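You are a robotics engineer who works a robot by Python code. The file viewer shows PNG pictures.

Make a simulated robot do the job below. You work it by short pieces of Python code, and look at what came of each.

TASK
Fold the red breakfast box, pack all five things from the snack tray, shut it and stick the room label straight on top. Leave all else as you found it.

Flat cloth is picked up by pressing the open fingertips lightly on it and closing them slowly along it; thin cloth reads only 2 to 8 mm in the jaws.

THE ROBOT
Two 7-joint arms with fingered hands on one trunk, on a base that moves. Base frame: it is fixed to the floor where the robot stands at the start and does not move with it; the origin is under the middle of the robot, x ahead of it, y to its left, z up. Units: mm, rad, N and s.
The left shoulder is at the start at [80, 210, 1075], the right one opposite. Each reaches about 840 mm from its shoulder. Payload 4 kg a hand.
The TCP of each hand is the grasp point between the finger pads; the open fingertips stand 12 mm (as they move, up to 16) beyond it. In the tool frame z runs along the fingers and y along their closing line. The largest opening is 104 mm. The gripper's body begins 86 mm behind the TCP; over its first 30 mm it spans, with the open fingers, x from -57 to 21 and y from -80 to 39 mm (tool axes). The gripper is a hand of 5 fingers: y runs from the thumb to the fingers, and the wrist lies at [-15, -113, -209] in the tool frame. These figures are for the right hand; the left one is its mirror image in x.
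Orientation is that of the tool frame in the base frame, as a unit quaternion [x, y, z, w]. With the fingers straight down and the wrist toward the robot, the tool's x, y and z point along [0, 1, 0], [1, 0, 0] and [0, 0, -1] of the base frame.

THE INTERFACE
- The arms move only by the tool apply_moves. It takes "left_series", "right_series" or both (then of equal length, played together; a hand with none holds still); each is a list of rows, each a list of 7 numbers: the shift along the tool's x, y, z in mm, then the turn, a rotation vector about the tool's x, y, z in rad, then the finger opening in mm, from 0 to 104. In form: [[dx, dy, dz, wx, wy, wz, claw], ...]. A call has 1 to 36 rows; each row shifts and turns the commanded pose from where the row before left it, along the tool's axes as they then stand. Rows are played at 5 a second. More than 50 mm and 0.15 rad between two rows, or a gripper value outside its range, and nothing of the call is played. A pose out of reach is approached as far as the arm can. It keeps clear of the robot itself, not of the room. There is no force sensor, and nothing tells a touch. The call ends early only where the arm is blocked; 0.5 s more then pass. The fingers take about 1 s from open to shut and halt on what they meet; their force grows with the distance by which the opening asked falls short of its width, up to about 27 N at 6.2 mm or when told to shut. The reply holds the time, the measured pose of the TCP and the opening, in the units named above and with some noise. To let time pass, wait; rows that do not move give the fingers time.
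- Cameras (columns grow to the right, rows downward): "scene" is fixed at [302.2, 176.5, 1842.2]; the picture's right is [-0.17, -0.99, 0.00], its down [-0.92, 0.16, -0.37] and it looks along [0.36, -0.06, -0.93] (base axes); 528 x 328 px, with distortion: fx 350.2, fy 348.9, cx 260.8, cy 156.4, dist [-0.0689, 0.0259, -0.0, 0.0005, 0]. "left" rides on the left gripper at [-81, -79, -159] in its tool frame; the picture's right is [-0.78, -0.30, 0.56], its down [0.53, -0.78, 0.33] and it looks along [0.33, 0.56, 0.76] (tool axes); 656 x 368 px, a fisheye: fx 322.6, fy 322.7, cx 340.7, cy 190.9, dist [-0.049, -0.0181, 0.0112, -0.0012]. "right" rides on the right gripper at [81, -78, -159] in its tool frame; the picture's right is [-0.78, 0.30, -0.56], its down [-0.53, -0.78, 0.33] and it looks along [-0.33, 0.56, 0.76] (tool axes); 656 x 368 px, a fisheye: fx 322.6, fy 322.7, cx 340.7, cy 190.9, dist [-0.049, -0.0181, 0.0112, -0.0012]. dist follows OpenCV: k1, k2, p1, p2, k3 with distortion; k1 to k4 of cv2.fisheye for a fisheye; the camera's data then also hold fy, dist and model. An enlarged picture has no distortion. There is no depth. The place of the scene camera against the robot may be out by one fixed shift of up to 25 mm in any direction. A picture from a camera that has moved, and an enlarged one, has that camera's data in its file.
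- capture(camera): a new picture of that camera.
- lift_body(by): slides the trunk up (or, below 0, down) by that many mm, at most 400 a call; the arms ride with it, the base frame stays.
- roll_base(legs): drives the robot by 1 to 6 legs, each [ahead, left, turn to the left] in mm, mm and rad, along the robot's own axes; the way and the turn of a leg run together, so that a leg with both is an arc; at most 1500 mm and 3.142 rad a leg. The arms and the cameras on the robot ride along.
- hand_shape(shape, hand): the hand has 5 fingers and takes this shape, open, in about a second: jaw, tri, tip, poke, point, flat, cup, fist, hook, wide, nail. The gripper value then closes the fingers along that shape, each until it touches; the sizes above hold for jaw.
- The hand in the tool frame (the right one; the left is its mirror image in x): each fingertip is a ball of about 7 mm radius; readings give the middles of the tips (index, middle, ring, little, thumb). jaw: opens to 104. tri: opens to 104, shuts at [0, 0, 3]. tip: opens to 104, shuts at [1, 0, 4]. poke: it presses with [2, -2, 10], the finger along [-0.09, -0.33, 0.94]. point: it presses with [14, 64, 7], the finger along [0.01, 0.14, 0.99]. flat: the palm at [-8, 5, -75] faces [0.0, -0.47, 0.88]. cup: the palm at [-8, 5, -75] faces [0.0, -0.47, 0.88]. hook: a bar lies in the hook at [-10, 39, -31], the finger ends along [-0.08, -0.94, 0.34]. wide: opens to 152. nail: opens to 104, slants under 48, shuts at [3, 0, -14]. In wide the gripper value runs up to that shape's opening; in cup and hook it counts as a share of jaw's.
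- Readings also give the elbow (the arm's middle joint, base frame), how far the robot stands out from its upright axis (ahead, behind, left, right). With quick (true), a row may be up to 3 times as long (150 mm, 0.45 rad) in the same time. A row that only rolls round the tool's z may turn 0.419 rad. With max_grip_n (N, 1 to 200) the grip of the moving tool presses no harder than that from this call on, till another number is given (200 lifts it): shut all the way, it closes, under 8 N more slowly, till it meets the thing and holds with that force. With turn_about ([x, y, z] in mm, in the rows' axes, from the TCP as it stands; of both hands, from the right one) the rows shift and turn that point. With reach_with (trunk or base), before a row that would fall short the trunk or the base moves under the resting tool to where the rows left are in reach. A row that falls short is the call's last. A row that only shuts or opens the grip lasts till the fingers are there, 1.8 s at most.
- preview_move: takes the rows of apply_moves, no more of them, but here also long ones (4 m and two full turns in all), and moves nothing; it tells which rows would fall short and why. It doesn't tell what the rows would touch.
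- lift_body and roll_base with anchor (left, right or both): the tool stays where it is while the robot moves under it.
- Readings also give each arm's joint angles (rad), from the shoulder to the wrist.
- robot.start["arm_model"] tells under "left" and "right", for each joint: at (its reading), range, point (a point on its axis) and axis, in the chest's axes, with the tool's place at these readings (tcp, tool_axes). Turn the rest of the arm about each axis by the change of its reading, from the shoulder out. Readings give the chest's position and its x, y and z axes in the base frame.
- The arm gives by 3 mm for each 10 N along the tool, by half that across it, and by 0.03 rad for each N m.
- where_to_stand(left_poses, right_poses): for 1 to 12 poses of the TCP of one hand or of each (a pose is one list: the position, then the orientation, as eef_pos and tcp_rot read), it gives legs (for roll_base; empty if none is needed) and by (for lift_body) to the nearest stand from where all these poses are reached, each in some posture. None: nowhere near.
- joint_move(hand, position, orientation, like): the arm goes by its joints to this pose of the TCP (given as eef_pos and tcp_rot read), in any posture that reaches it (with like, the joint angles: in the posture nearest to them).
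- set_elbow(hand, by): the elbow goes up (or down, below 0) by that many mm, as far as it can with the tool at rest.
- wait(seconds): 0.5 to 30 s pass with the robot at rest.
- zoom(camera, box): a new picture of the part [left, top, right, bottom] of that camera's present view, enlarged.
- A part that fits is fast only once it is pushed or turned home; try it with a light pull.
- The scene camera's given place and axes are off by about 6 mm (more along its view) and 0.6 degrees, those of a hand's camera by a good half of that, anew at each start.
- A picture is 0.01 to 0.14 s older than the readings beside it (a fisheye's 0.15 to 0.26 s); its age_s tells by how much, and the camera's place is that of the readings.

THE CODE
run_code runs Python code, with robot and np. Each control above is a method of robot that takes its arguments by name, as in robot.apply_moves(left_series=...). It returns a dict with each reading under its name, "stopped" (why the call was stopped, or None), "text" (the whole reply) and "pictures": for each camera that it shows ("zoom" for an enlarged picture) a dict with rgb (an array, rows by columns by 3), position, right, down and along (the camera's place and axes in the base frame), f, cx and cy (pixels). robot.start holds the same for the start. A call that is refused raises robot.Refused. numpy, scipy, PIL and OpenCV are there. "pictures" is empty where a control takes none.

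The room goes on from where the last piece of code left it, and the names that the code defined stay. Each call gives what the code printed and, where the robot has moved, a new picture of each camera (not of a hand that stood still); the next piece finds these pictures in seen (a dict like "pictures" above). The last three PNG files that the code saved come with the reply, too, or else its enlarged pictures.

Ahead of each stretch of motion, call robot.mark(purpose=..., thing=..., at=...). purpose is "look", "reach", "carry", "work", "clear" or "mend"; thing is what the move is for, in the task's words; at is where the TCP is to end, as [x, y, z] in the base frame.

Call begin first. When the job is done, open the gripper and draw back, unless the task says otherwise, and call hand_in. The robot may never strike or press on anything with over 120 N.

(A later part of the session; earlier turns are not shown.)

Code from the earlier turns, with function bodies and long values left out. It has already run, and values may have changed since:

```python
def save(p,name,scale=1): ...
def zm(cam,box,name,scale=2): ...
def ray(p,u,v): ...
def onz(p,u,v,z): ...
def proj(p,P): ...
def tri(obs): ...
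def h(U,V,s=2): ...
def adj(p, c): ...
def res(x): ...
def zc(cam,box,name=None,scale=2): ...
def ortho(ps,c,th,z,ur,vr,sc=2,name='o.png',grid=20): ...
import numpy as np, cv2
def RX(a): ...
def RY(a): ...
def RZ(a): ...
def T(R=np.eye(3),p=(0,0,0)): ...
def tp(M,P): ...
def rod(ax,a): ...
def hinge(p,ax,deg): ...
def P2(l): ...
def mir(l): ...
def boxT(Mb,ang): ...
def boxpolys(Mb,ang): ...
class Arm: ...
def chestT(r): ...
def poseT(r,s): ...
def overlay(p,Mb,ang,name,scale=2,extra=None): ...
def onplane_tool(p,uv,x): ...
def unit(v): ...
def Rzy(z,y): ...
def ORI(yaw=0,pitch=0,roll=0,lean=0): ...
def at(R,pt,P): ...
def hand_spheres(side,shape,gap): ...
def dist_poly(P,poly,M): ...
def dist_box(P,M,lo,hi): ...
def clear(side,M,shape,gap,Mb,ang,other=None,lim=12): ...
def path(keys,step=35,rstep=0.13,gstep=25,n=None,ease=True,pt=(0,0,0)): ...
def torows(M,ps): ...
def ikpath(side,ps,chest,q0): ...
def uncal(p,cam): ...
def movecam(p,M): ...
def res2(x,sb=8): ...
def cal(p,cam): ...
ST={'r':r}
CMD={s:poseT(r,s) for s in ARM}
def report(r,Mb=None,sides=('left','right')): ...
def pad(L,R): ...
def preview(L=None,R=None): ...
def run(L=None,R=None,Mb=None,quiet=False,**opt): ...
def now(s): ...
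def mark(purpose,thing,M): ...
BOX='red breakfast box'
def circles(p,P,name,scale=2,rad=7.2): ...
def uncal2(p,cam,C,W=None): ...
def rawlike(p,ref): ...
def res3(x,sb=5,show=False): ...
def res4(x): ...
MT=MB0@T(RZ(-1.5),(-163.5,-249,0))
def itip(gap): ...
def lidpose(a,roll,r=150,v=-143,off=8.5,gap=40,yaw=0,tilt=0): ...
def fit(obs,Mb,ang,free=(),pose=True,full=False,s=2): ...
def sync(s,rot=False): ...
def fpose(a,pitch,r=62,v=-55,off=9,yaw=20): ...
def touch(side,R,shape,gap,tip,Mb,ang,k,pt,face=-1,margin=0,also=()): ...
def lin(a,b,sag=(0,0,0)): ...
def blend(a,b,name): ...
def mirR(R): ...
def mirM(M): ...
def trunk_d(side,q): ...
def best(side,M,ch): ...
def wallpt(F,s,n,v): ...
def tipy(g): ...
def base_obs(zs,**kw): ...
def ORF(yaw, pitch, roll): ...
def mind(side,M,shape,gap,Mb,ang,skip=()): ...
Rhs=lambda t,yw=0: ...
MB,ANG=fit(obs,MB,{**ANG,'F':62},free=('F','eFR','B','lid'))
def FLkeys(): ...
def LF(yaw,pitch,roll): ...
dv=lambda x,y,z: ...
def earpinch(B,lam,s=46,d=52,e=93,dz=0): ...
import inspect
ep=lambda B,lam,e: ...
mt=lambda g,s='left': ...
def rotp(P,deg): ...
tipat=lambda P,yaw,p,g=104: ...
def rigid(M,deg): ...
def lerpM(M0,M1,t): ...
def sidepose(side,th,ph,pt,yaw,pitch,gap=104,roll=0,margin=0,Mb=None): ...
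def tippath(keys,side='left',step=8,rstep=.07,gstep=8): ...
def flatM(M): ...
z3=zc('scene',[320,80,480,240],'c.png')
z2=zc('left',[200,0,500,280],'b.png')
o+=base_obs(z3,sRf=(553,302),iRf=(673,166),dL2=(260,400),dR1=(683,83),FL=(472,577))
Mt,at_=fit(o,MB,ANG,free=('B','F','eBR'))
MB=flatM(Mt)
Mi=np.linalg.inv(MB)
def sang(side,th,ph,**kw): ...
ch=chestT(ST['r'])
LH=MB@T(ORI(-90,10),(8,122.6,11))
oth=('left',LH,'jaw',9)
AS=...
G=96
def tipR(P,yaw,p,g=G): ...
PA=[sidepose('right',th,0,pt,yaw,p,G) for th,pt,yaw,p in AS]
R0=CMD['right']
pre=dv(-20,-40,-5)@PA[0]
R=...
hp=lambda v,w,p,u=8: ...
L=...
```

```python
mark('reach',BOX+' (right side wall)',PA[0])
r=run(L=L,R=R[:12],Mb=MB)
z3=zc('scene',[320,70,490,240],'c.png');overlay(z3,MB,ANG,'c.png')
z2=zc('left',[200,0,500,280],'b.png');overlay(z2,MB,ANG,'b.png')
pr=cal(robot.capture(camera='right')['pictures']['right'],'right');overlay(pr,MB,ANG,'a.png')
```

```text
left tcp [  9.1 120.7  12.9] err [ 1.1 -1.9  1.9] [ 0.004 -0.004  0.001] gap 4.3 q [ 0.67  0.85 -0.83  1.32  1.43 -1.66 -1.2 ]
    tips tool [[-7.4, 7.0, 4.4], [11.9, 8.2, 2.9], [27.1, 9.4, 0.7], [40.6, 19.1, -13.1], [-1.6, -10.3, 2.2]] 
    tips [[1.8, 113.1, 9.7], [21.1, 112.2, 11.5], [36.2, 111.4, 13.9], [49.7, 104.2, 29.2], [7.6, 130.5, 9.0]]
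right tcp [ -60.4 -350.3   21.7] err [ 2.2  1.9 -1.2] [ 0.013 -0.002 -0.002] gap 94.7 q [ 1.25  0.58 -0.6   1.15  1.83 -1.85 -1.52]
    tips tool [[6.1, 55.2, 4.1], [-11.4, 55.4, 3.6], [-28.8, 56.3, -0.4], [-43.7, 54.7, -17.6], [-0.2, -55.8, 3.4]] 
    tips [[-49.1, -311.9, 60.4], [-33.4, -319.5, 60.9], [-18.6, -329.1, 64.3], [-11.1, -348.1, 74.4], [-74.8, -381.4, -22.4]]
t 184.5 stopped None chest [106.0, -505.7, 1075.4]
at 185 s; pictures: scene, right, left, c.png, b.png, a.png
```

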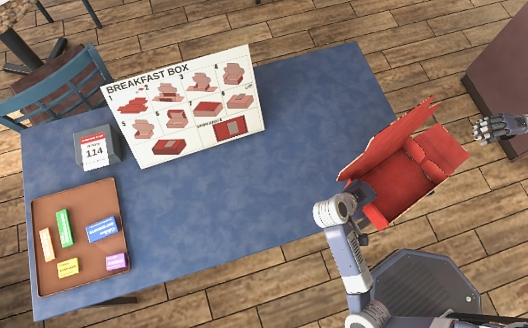

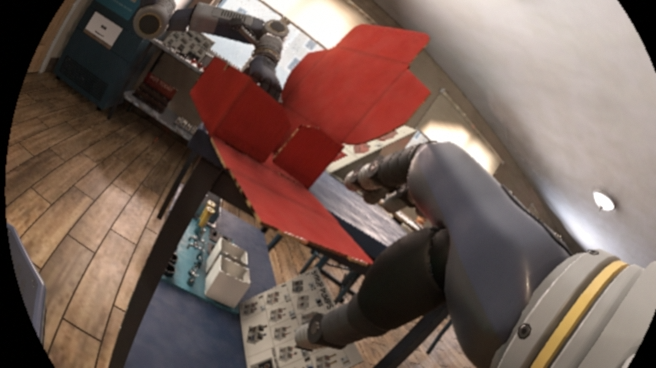

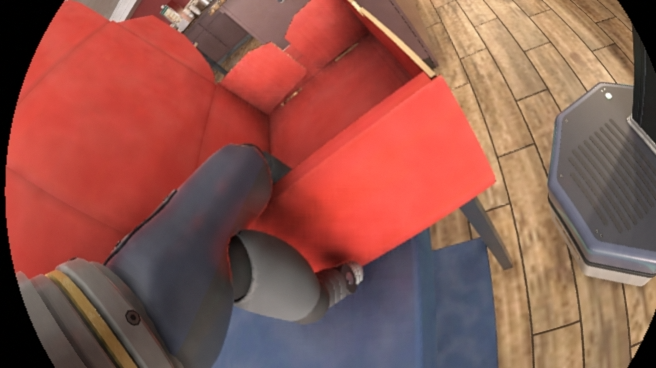

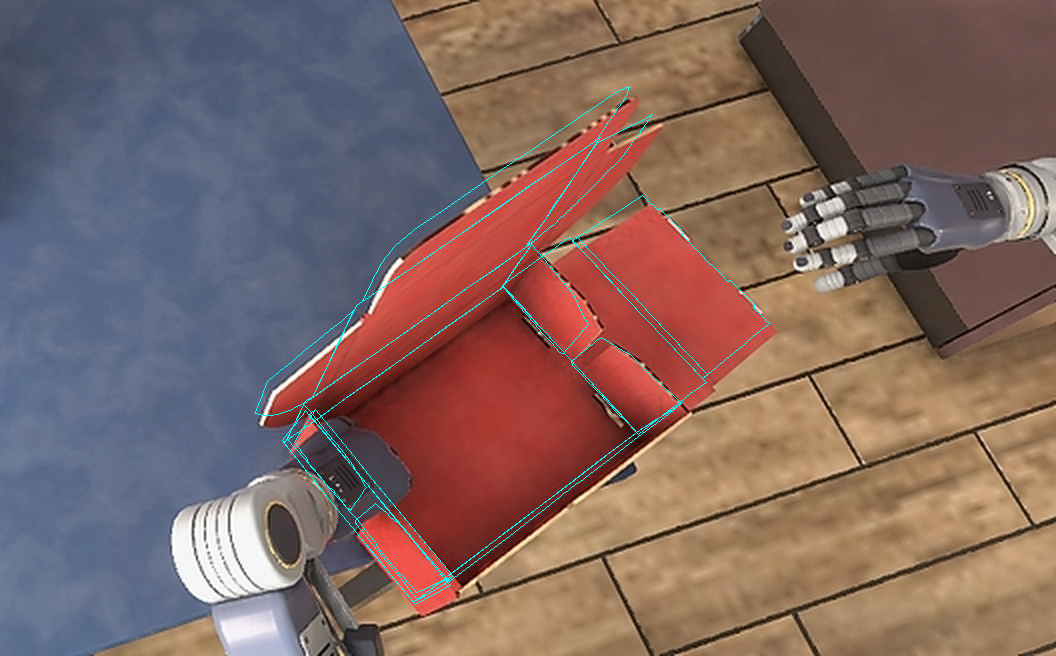

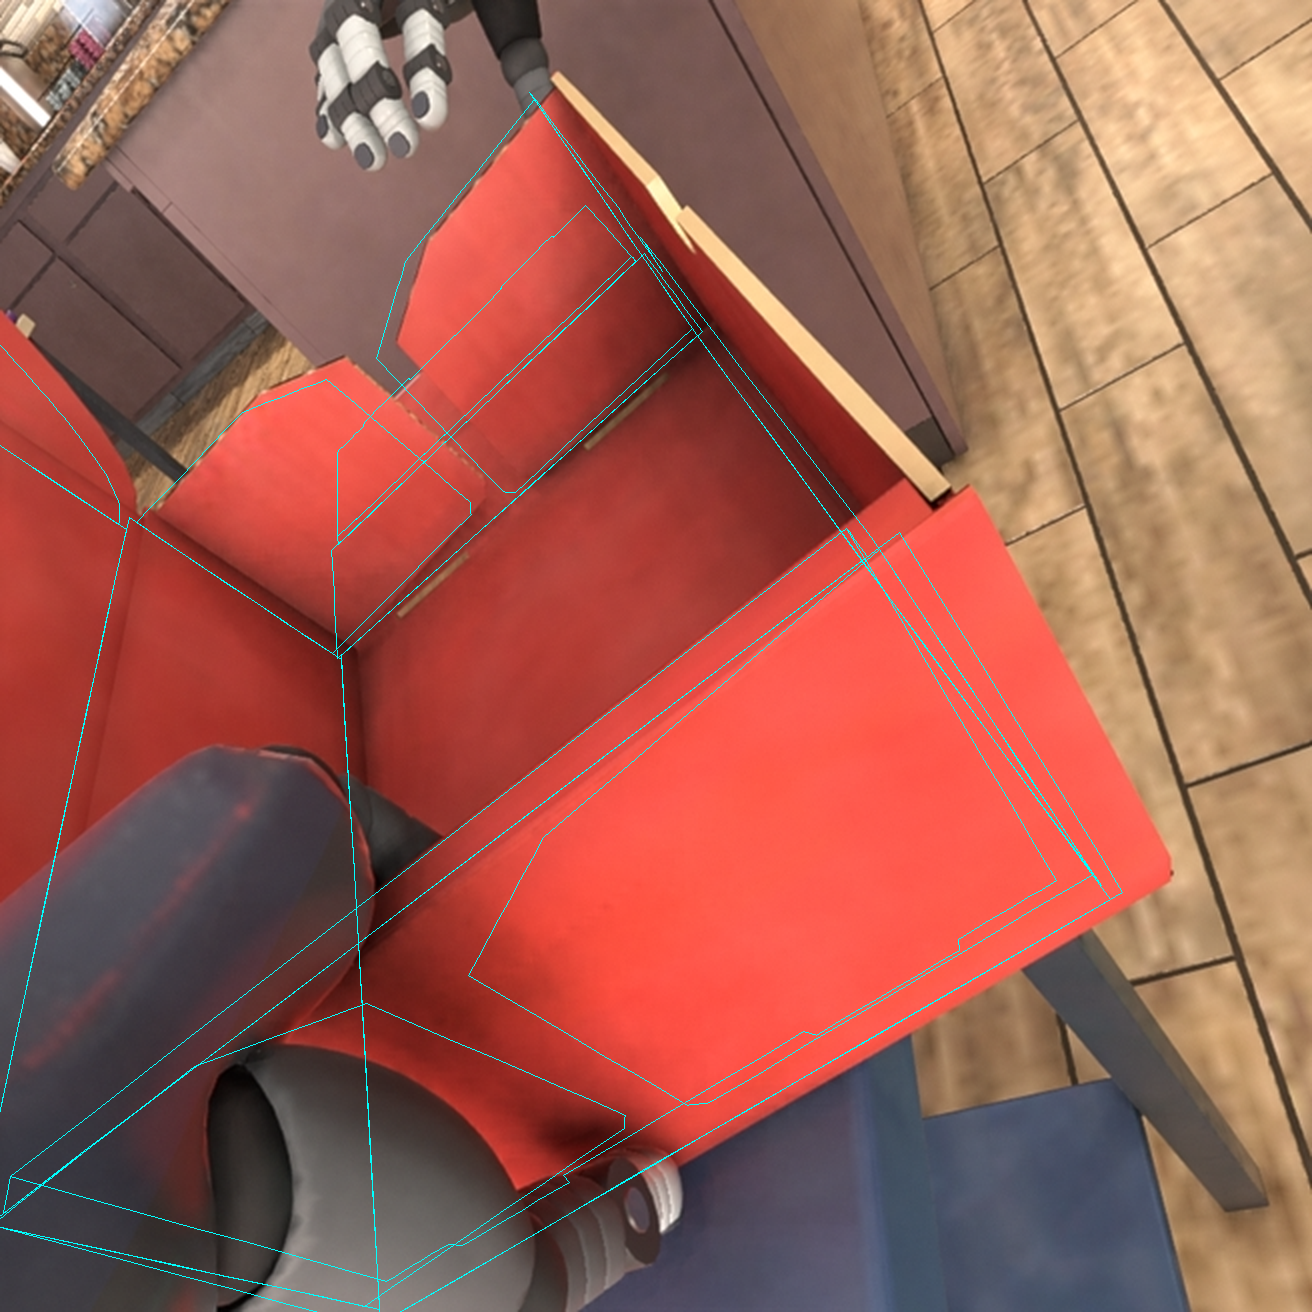

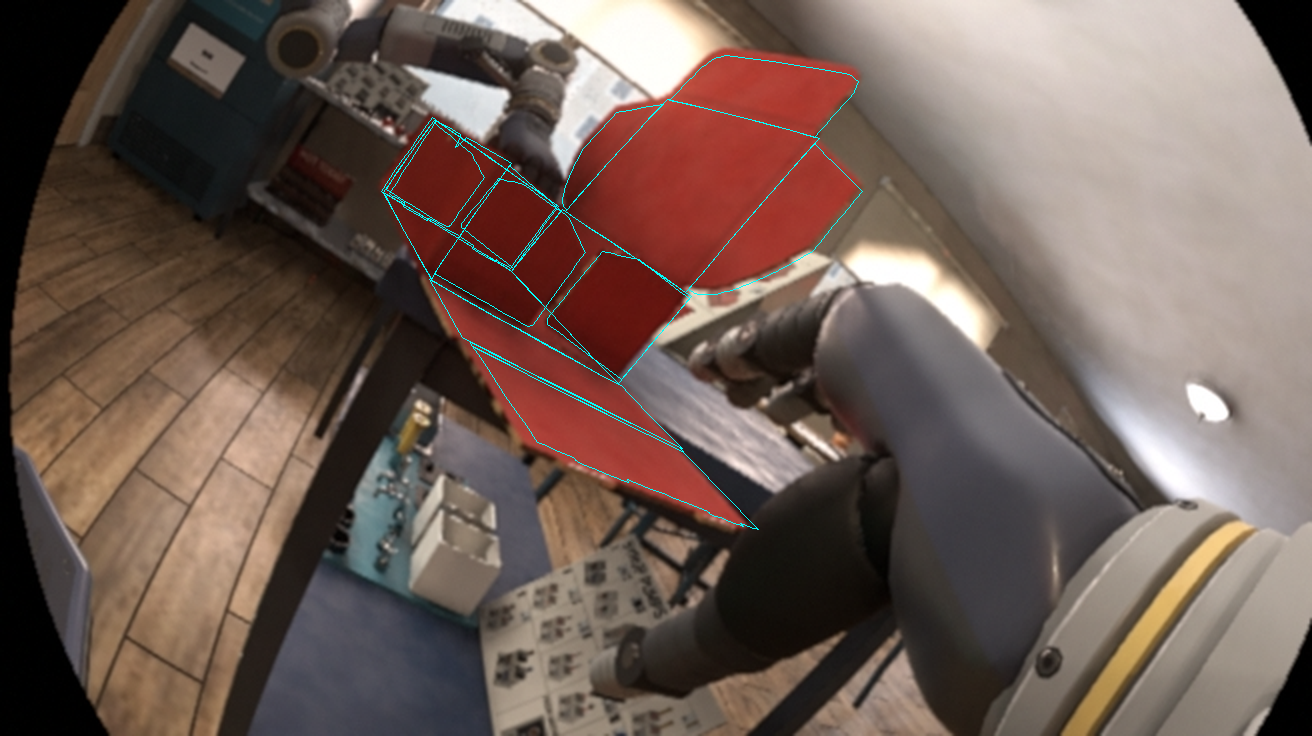

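```python
o=base_obs(z2,sRf=(433,585),sRn=(625,412),FL=(941,495),FR=(557,75),eBR1=(345,357),eBR2=(262,393),eFR1=(398,343),eFR2=(432,238))+[(z2,'base',(-83,126.5,0),(1170,877)),(z2,'oL',(-83,207.2,0),(972,484))]
o+=base_obs(z3,sRf=(537,333),sRn=(607,409),iRf=(649,204),iRn=(777,329),dL2=(262,424),dR1=(662,124),FL=(460,592),FR=(691,411))
Mt,at_=fit(o,MB,ANG,free=('B','F','eBR','eFR'),full=True)
print(onz(z3,h(940,355,2),0),onz(z3,h(740,40,2),0),r['right_elbow'],tp(poseT(r,'right'),(-15,-113,-209)))
```

```text
fit [-8.1 -0.3  0. ] {'B': np.float64(84.9), 'F': np.float64(89.8), 'eBR': np.float64(92.3), 'eFR': np.float64(93.3)} [-1.1  0.1  0.1] res [-0.1, -1.0, 0.5, -1.3, 0.5, -0.9, 0.1, -1.7, 1.3, 0.1, 0.6, -0.1, 0.0, -0.3, -0.7, 1.3, 1.4, -0.7, 0.2, 0.9, -1.5, -2.5, -0.5, -0.8, 0.6, -2.4, -0.8, 1.0, 0.9, -0.5, -0.7, -0.4, -1.1, -1.3, -0.4, 0.7]
Traceback (most recent call last):
  File "code131", line 5, in <module>
    print(onz(z3,h(940,355,2),0),onz(z3,h(740,40,2),0),r['right_elbow'],tp(poseT(r,'right'),(-15,-113,-209)))
          ~~~^^^^^^^^^^^^^^^^^^^
TypeError: onz() missing 1 required positional argument: 'z'
at 185 s; pictures: none, as the robot has not moved
```

```python
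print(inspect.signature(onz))
print(onz(z3,*h(940,355,2),0),onz(z3,*h(740,40,2),0),r['right_elbow'],tp(poseT(r,'right'),(-15,-113,-209)))
MB=flatM(Mt);Mi=np.linalg.inv(MB);ANG.update(B=85,F=89.8,eBR=92.3,eFR=93.3)
oth=('left',CMD['left'],'jaw',9)
AS=[(0,(-14,272),-62,60),(15,(-10,272),-63,58),(30,(-6,273),-65,52),(50,(0,274),-70,43),(70,(5,275),-76,33),(87,(8,275),-82,26)]
PA=[sidepose('right',th,0,pt,yaw,p,G) for th,pt,yaw,p in AS]
pre=dv(-20,-42,-5)@PA[0]
R1=path([now('right'),(pre,G),(dv(0,0,-4)@PA[0],G,20)],step=40,rstep=.14,pt=mt(G,'right'))
R2=path([R1[-1]]+[(M,G) for M in PA[1:]],step=22,pt=mt(G,'right'))
for M,g in R1: print(tp(Mi@M,mt(g,'right')).round(0),clear('right',M,'jaw',g,MB,ANG,other=oth,lim=14))
print(np.min([tp(M,(-15,-113,-209))[1] for M,g in R1+R2]))
preview(R=R1+R2)
```

```text
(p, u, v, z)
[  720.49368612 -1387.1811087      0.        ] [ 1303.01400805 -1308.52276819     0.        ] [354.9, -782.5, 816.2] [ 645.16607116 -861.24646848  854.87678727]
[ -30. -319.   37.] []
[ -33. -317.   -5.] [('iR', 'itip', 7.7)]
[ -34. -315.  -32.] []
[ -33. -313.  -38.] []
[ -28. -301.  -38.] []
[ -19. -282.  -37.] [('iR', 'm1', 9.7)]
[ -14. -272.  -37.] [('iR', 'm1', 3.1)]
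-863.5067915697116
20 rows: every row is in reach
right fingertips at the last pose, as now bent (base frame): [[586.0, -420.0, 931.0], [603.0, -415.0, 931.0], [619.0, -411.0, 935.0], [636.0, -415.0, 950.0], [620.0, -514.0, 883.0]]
at 185 s; pictures: scene
```

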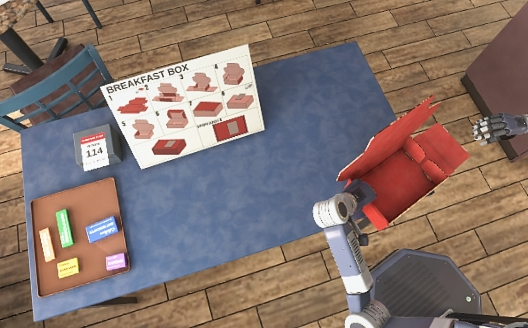

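```python
pre=dv(-22,-48,-5)@PA[0]
R1=path([now('right'),(pre,G),(dv(0,0,-4)@PA[0],G,22)],step=40,rstep=.14,pt=mt(G,'right'))
r=run(R=R1,Mb=MB,quiet=True)
mark('work',BOX+' (right side wall)',PA[-1])
r=run(R=R2,Mb=MB);report(r,MB,['left'])
a=sang('right',87,1)
z3=zc('scene',[320,90,480,240],'c.png');overlay(z3,MB,a,'c.png')
z2=zc('left',[200,0,460,200],'b.png');overlay(z2,MB,a,'b.png')
pr=cal(robot.capture(camera='right')['pictures']['right'],'right');overlay(pr,MB,a,'a.png')
```

```text
right tcp [  -9.6 -189.5  127.7] err [ 0.5  3.1 -2. ] [0.008 0.001 0.002] gap 95.4 q [ 0.85  0.89 -0.73  1.49  1.74 -1.67 -1.  ]
    tips tool [[6.5, 53.0, 5.2], [-11.4, 55.4, 3.6], [-28.8, 56.3, -0.4], [-43.7, 54.7, -17.6], [-0.2, -55.8, 3.4]] 
    tips [[-9.1, -139.3, 146.7], [8.8, -140.3, 149.1], [25.9, -143.7, 153.1], [39.5, -154.7, 167.7], [-16.0, -237.5, 99.8]]
t 190.1 stopped None chest [106.2, -505.6, 1075.7]
left tcp [ 16.7 120.7  14.8] err [ 0.6 -2.2  3.8] [ 0.    -0.001 -0.003] gap 3.9 q [ 0.67  0.85 -0.83  1.32  1.43 -1.66 -1.2 ]
    tips tool [[-4.6, 6.6, 3.4], [9.5, 7.6, 2.5], [27.1, 8.7, -1.1], [41.8, 16.8, -13.4], [0.4, -11.1, 2.1]] 
    tips [[12.1, 113.7, 12.6], [26.2, 112.8, 13.7], [43.8, 112.3, 17.4], [58.4, 106.4, 31.0], [17.2, 131.3, 10.8]]
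t 190.1 stopped None chest [106.2, -505.6, 1075.7]
at 190 s; pictures: scene, right, c.png, b.png, a.png
```

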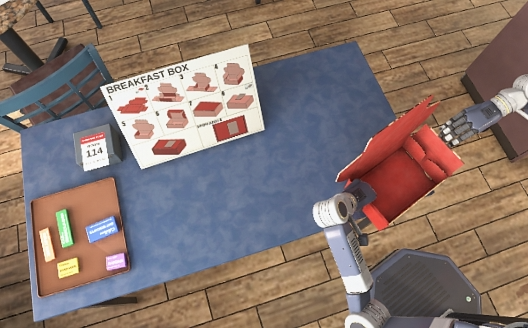

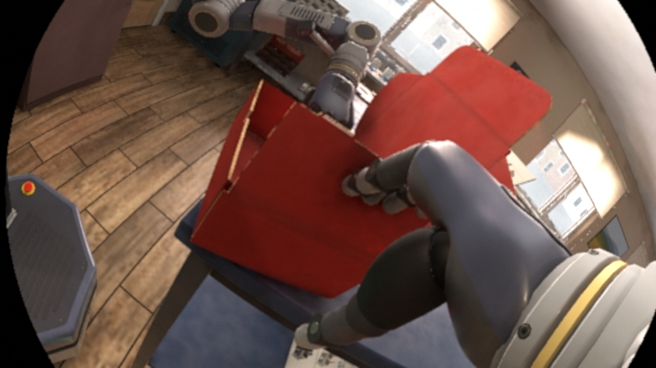

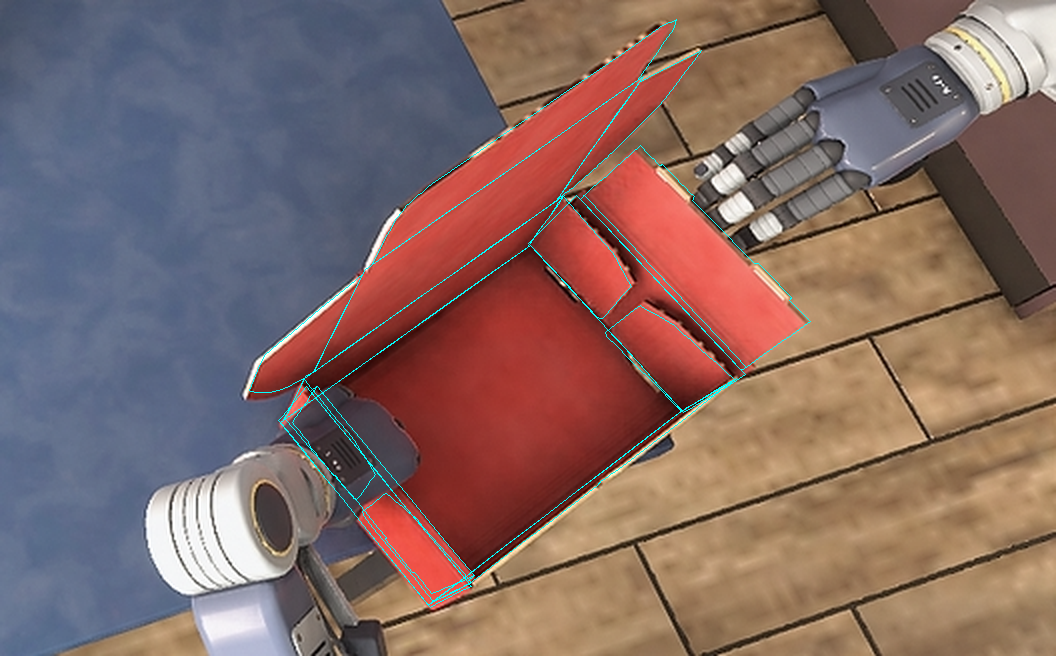

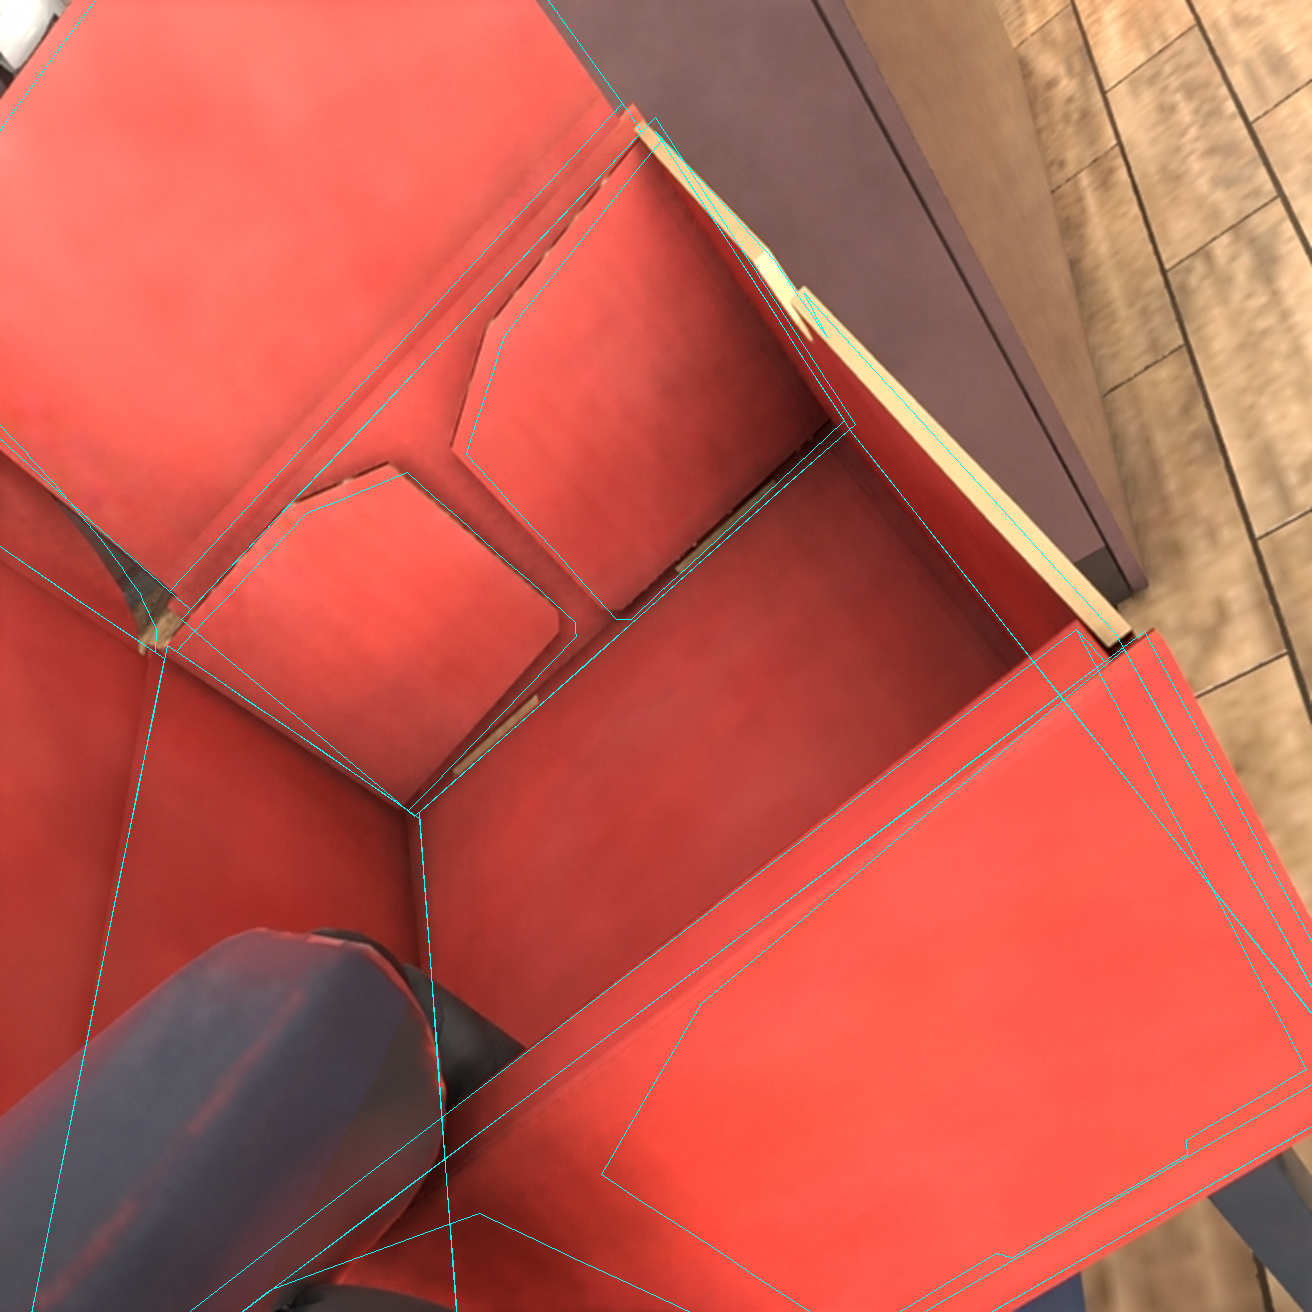

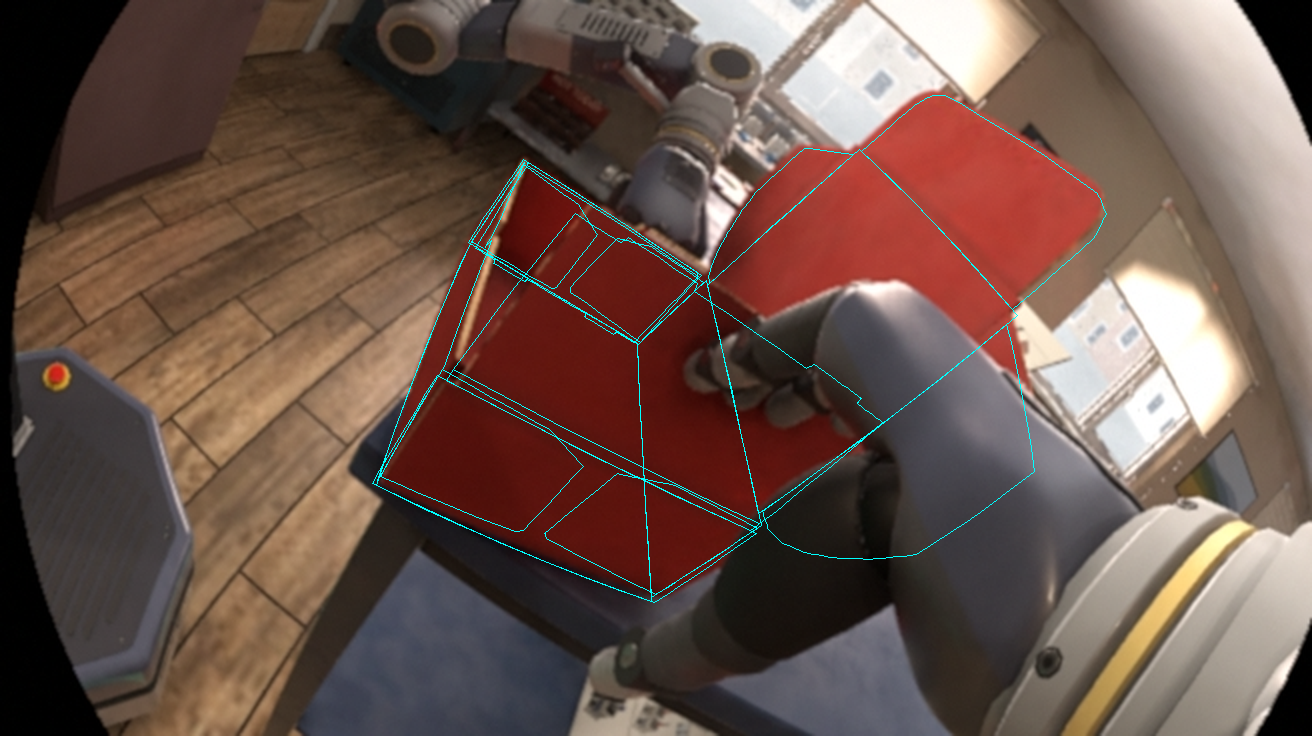

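```python
BS=[(90,8,(9,275),-85,25),(89.5,30,(10,273),-87,24),(88,55,(11,270),-89,22),(85,82,(12,267),-90,19)]
PB=[(sidepose('right',th,ph,pt,yaw,p,G),G) for th,ph,pt,yaw,p in BS]
for (M,g),b in zip(PB,BS): print(tp(Mi@M,mt(g,'right')).round(0),touch.part,clear('right',M,'jaw',g,MB,sang('right',b[0],b[1]),other=oth,lim=20),best('right',M,ch))
R=tippath([now('right')]+PB,side='right',step=9)
r=run(R=R,Mb=MB)
a=sang('right',86,80)
z3=zc('scene',[320,90,480,240],'c.png');overlay(z3,MB,a,'c.png')
z2=zc('left',[190,0,420,160],'b.png');overlay(z2,MB,a,'b.png')
z1=zc('right',[130,40,400,330],'a.png');overlay(z1,MB,a,'a.png')
```

```text
[   9. -125.  151.] mtip [('iR', 'itip', -0.2)] 0.56
[  10. -101.  145.] mtip [('iR', 'mtip', -0.2)] 0.58
[ 11. -83. 128.] mtip [('iR', 'mtip', -0.2)] 0.59
[ 12. -76. 105.] mtip [('iR', 'mtip', -0.2)] 0.61
right tcp [   1.3 -129.1   90.5] err [0.3 0.6 0.1] [ 0.007 -0.001 -0.002] gap 96.2 q [ 0.68  0.93 -0.84  1.43  1.66 -1.61 -1.04]
    tips tool [[5.5, 55.4, 3.8], [-11.8, 56.8, 4.6], [-28.8, 56.3, -0.4], [-43.7, 54.7, -17.6], [-0.2, -55.8, 3.4]] 
    tips [[-4.1, -75.5, 105.3], [13.2, -74.0, 105.1], [30.2, -76.1, 109.6], [45.0, -83.4, 125.3], [1.5, -180.6, 68.7]]
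t 193.0 stopped None chest [105.6, -505.2, 1074.5]
at 193 s; pictures: scene, right, c.png, b.png, a.png
```

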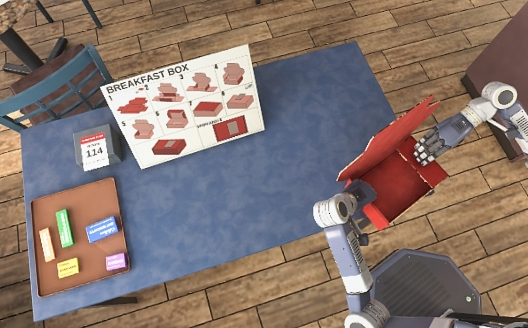

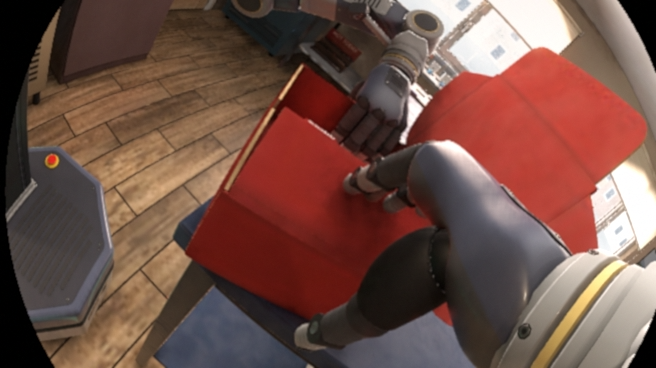

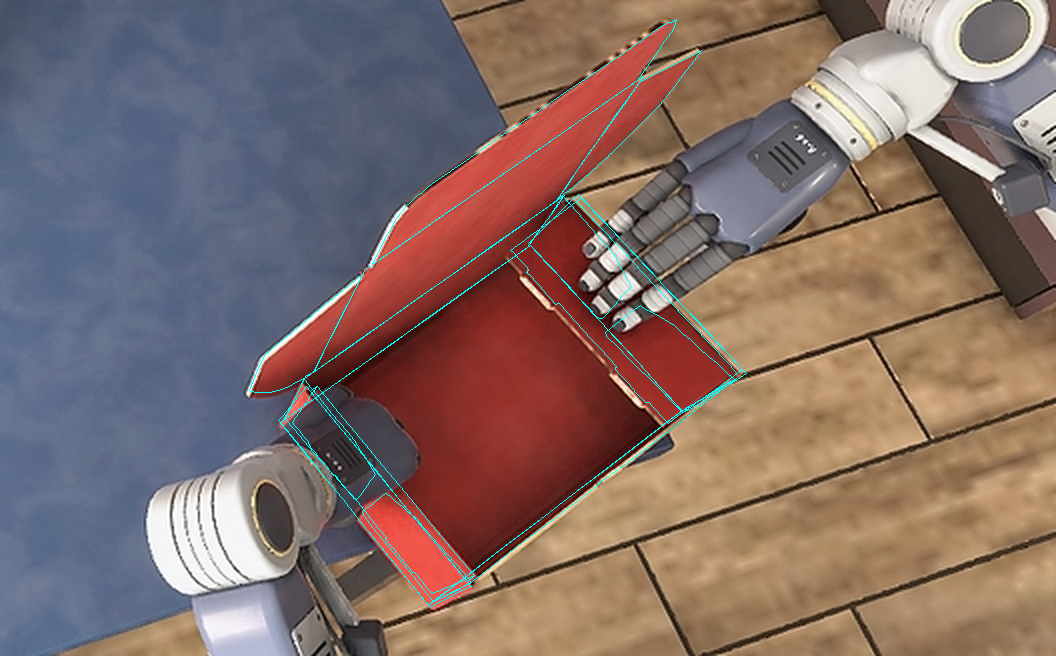

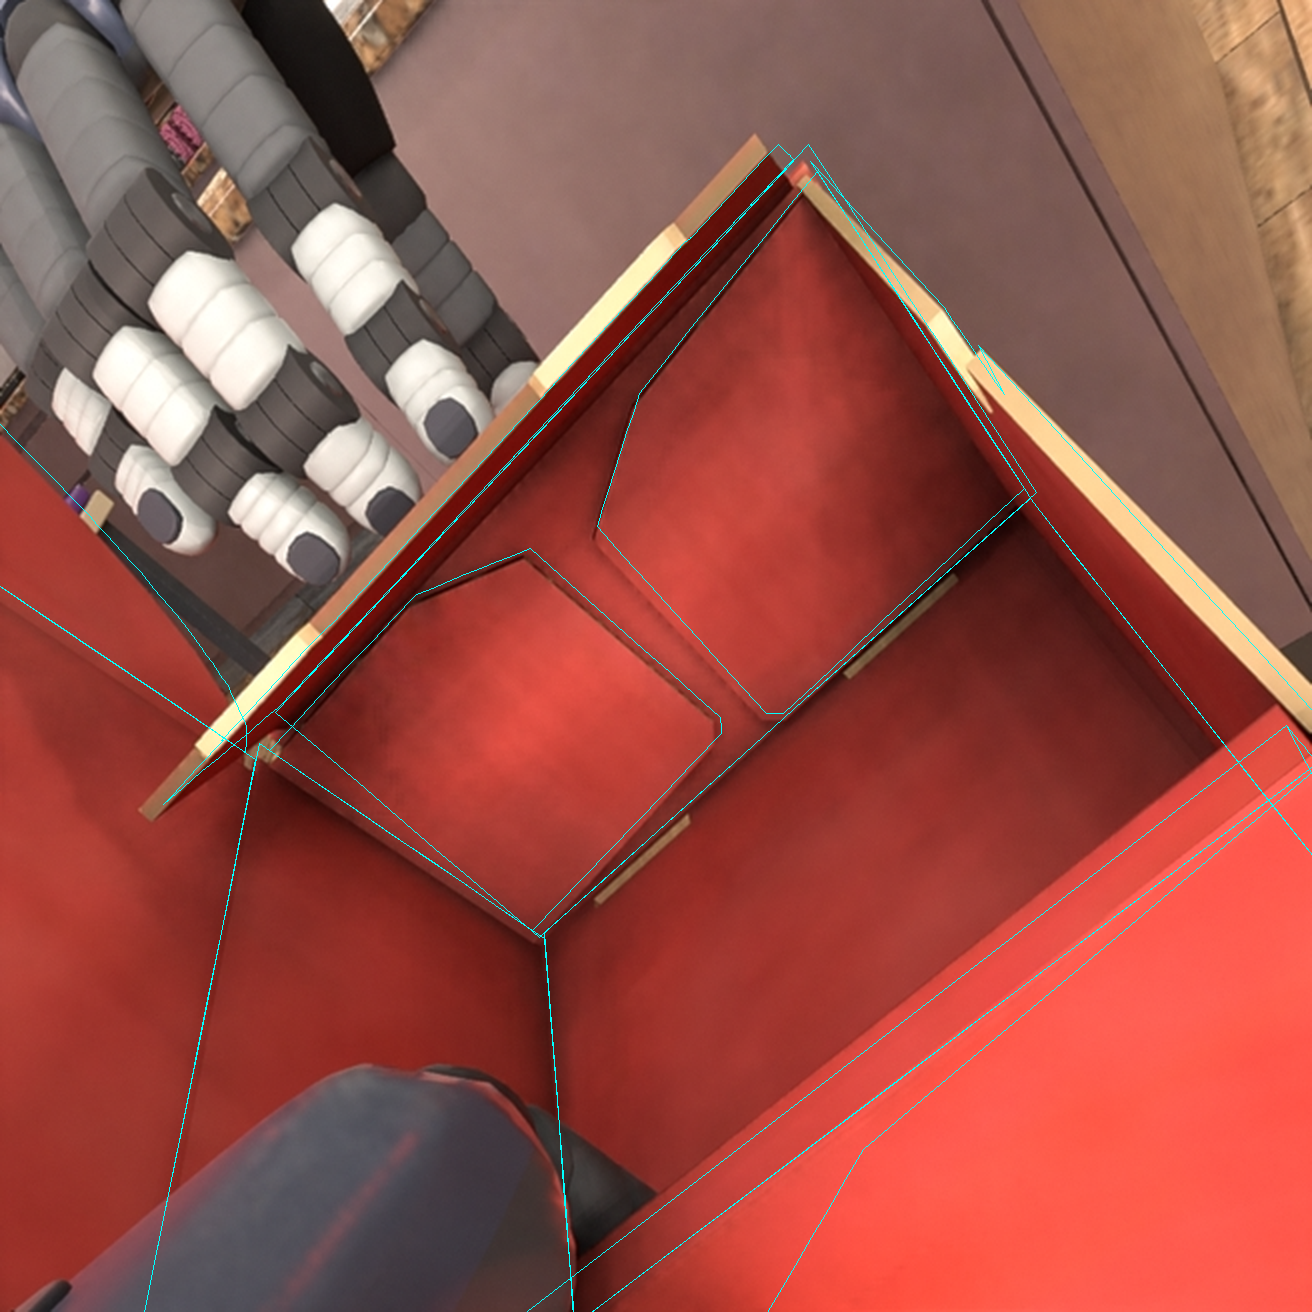

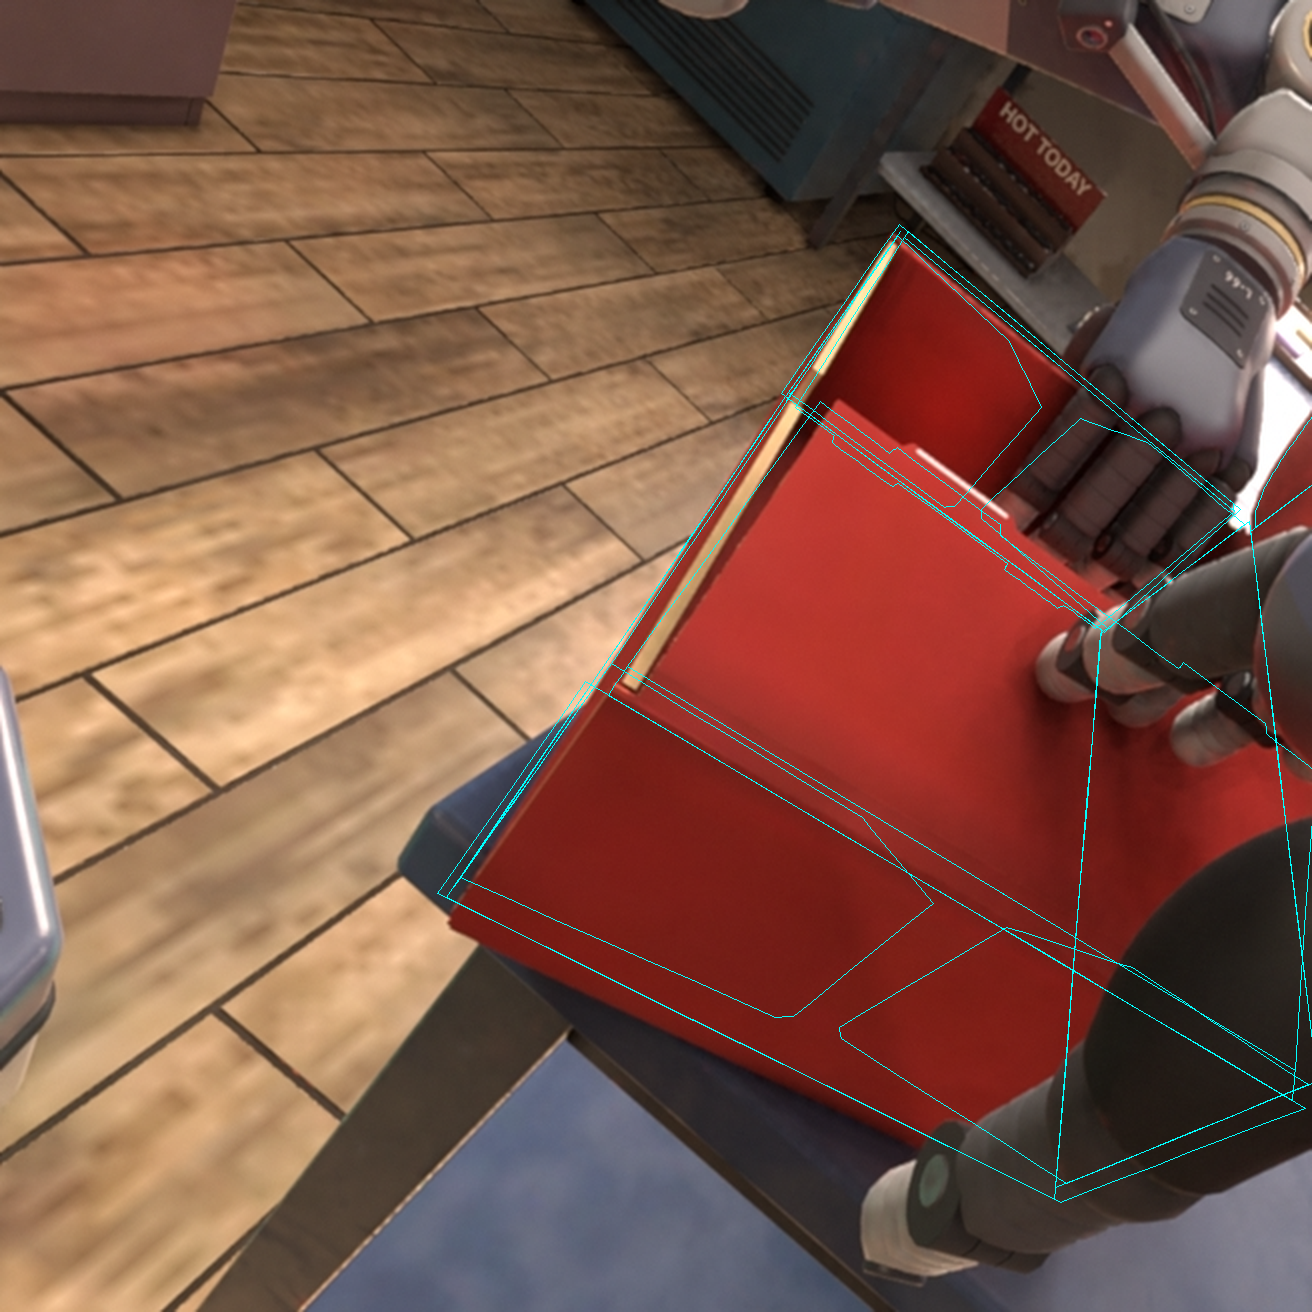

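```python
K=[(tipR((12,-77,88),90,16),G),(tipR((12,-77,70),90,13),G),(tipR((12,-77,54),90,10),G)]
R=tippath([now('right')]+K,side='right',step=6)
hr=lambda v,w,p,u=1: MB@T(ORI(90,p),(u,-v,w))
print((Mi@R[-1][0])[:3,3])
mark('work',BOX+' (right inner wall)',hr(124,14,10))
r=run(R=R,Mb=MB,quiet=True)
R=[(hr(v,w,10),g) for v,w,g in ((128,48,84),(125,48,72),(122,48,61),(120,48,50),(119.5,48,40),(120.5,48,31),(122,48,23),(123.5,48,15),(124,48,0),(124,48,0),(124,48,0))]
r=run(R=R,Mb=MB,max_grip_n=12)
z2=zc('left',[240,20,350,130],'b.png')
z1=zc('right',[130,40,400,330],'a.png')
```

```text
[   1.         -131.85901913   48.38858124]
right tcp [   0.5 -122.4   47.5] err [-0.5  1.6 -0.5] [0.007 0.004 0.001] gap 27.8 q [ 0.66  0.92 -0.94  1.44  1.52 -1.58 -1.02]
    tips tool [[5.9, 21.5, 3.6], [-11.1, 22.2, 3.8], [-27.2, 33.7, 0.2], [-42.4, 20.6, -12.2], [0.6, -13.0, 0.8]] 
    tips [[-5.4, -100.6, 47.9], [11.6, -99.9, 47.7], [27.7, -89.2, 53.3], [42.9, -104.3, 63.1], [-0.1, -135.1, 44.4]]
t 202.0 stopped None chest [105.9, -505.2, 1074.7]
at 202 s; pictures: scene, right, b.png, a.png
```

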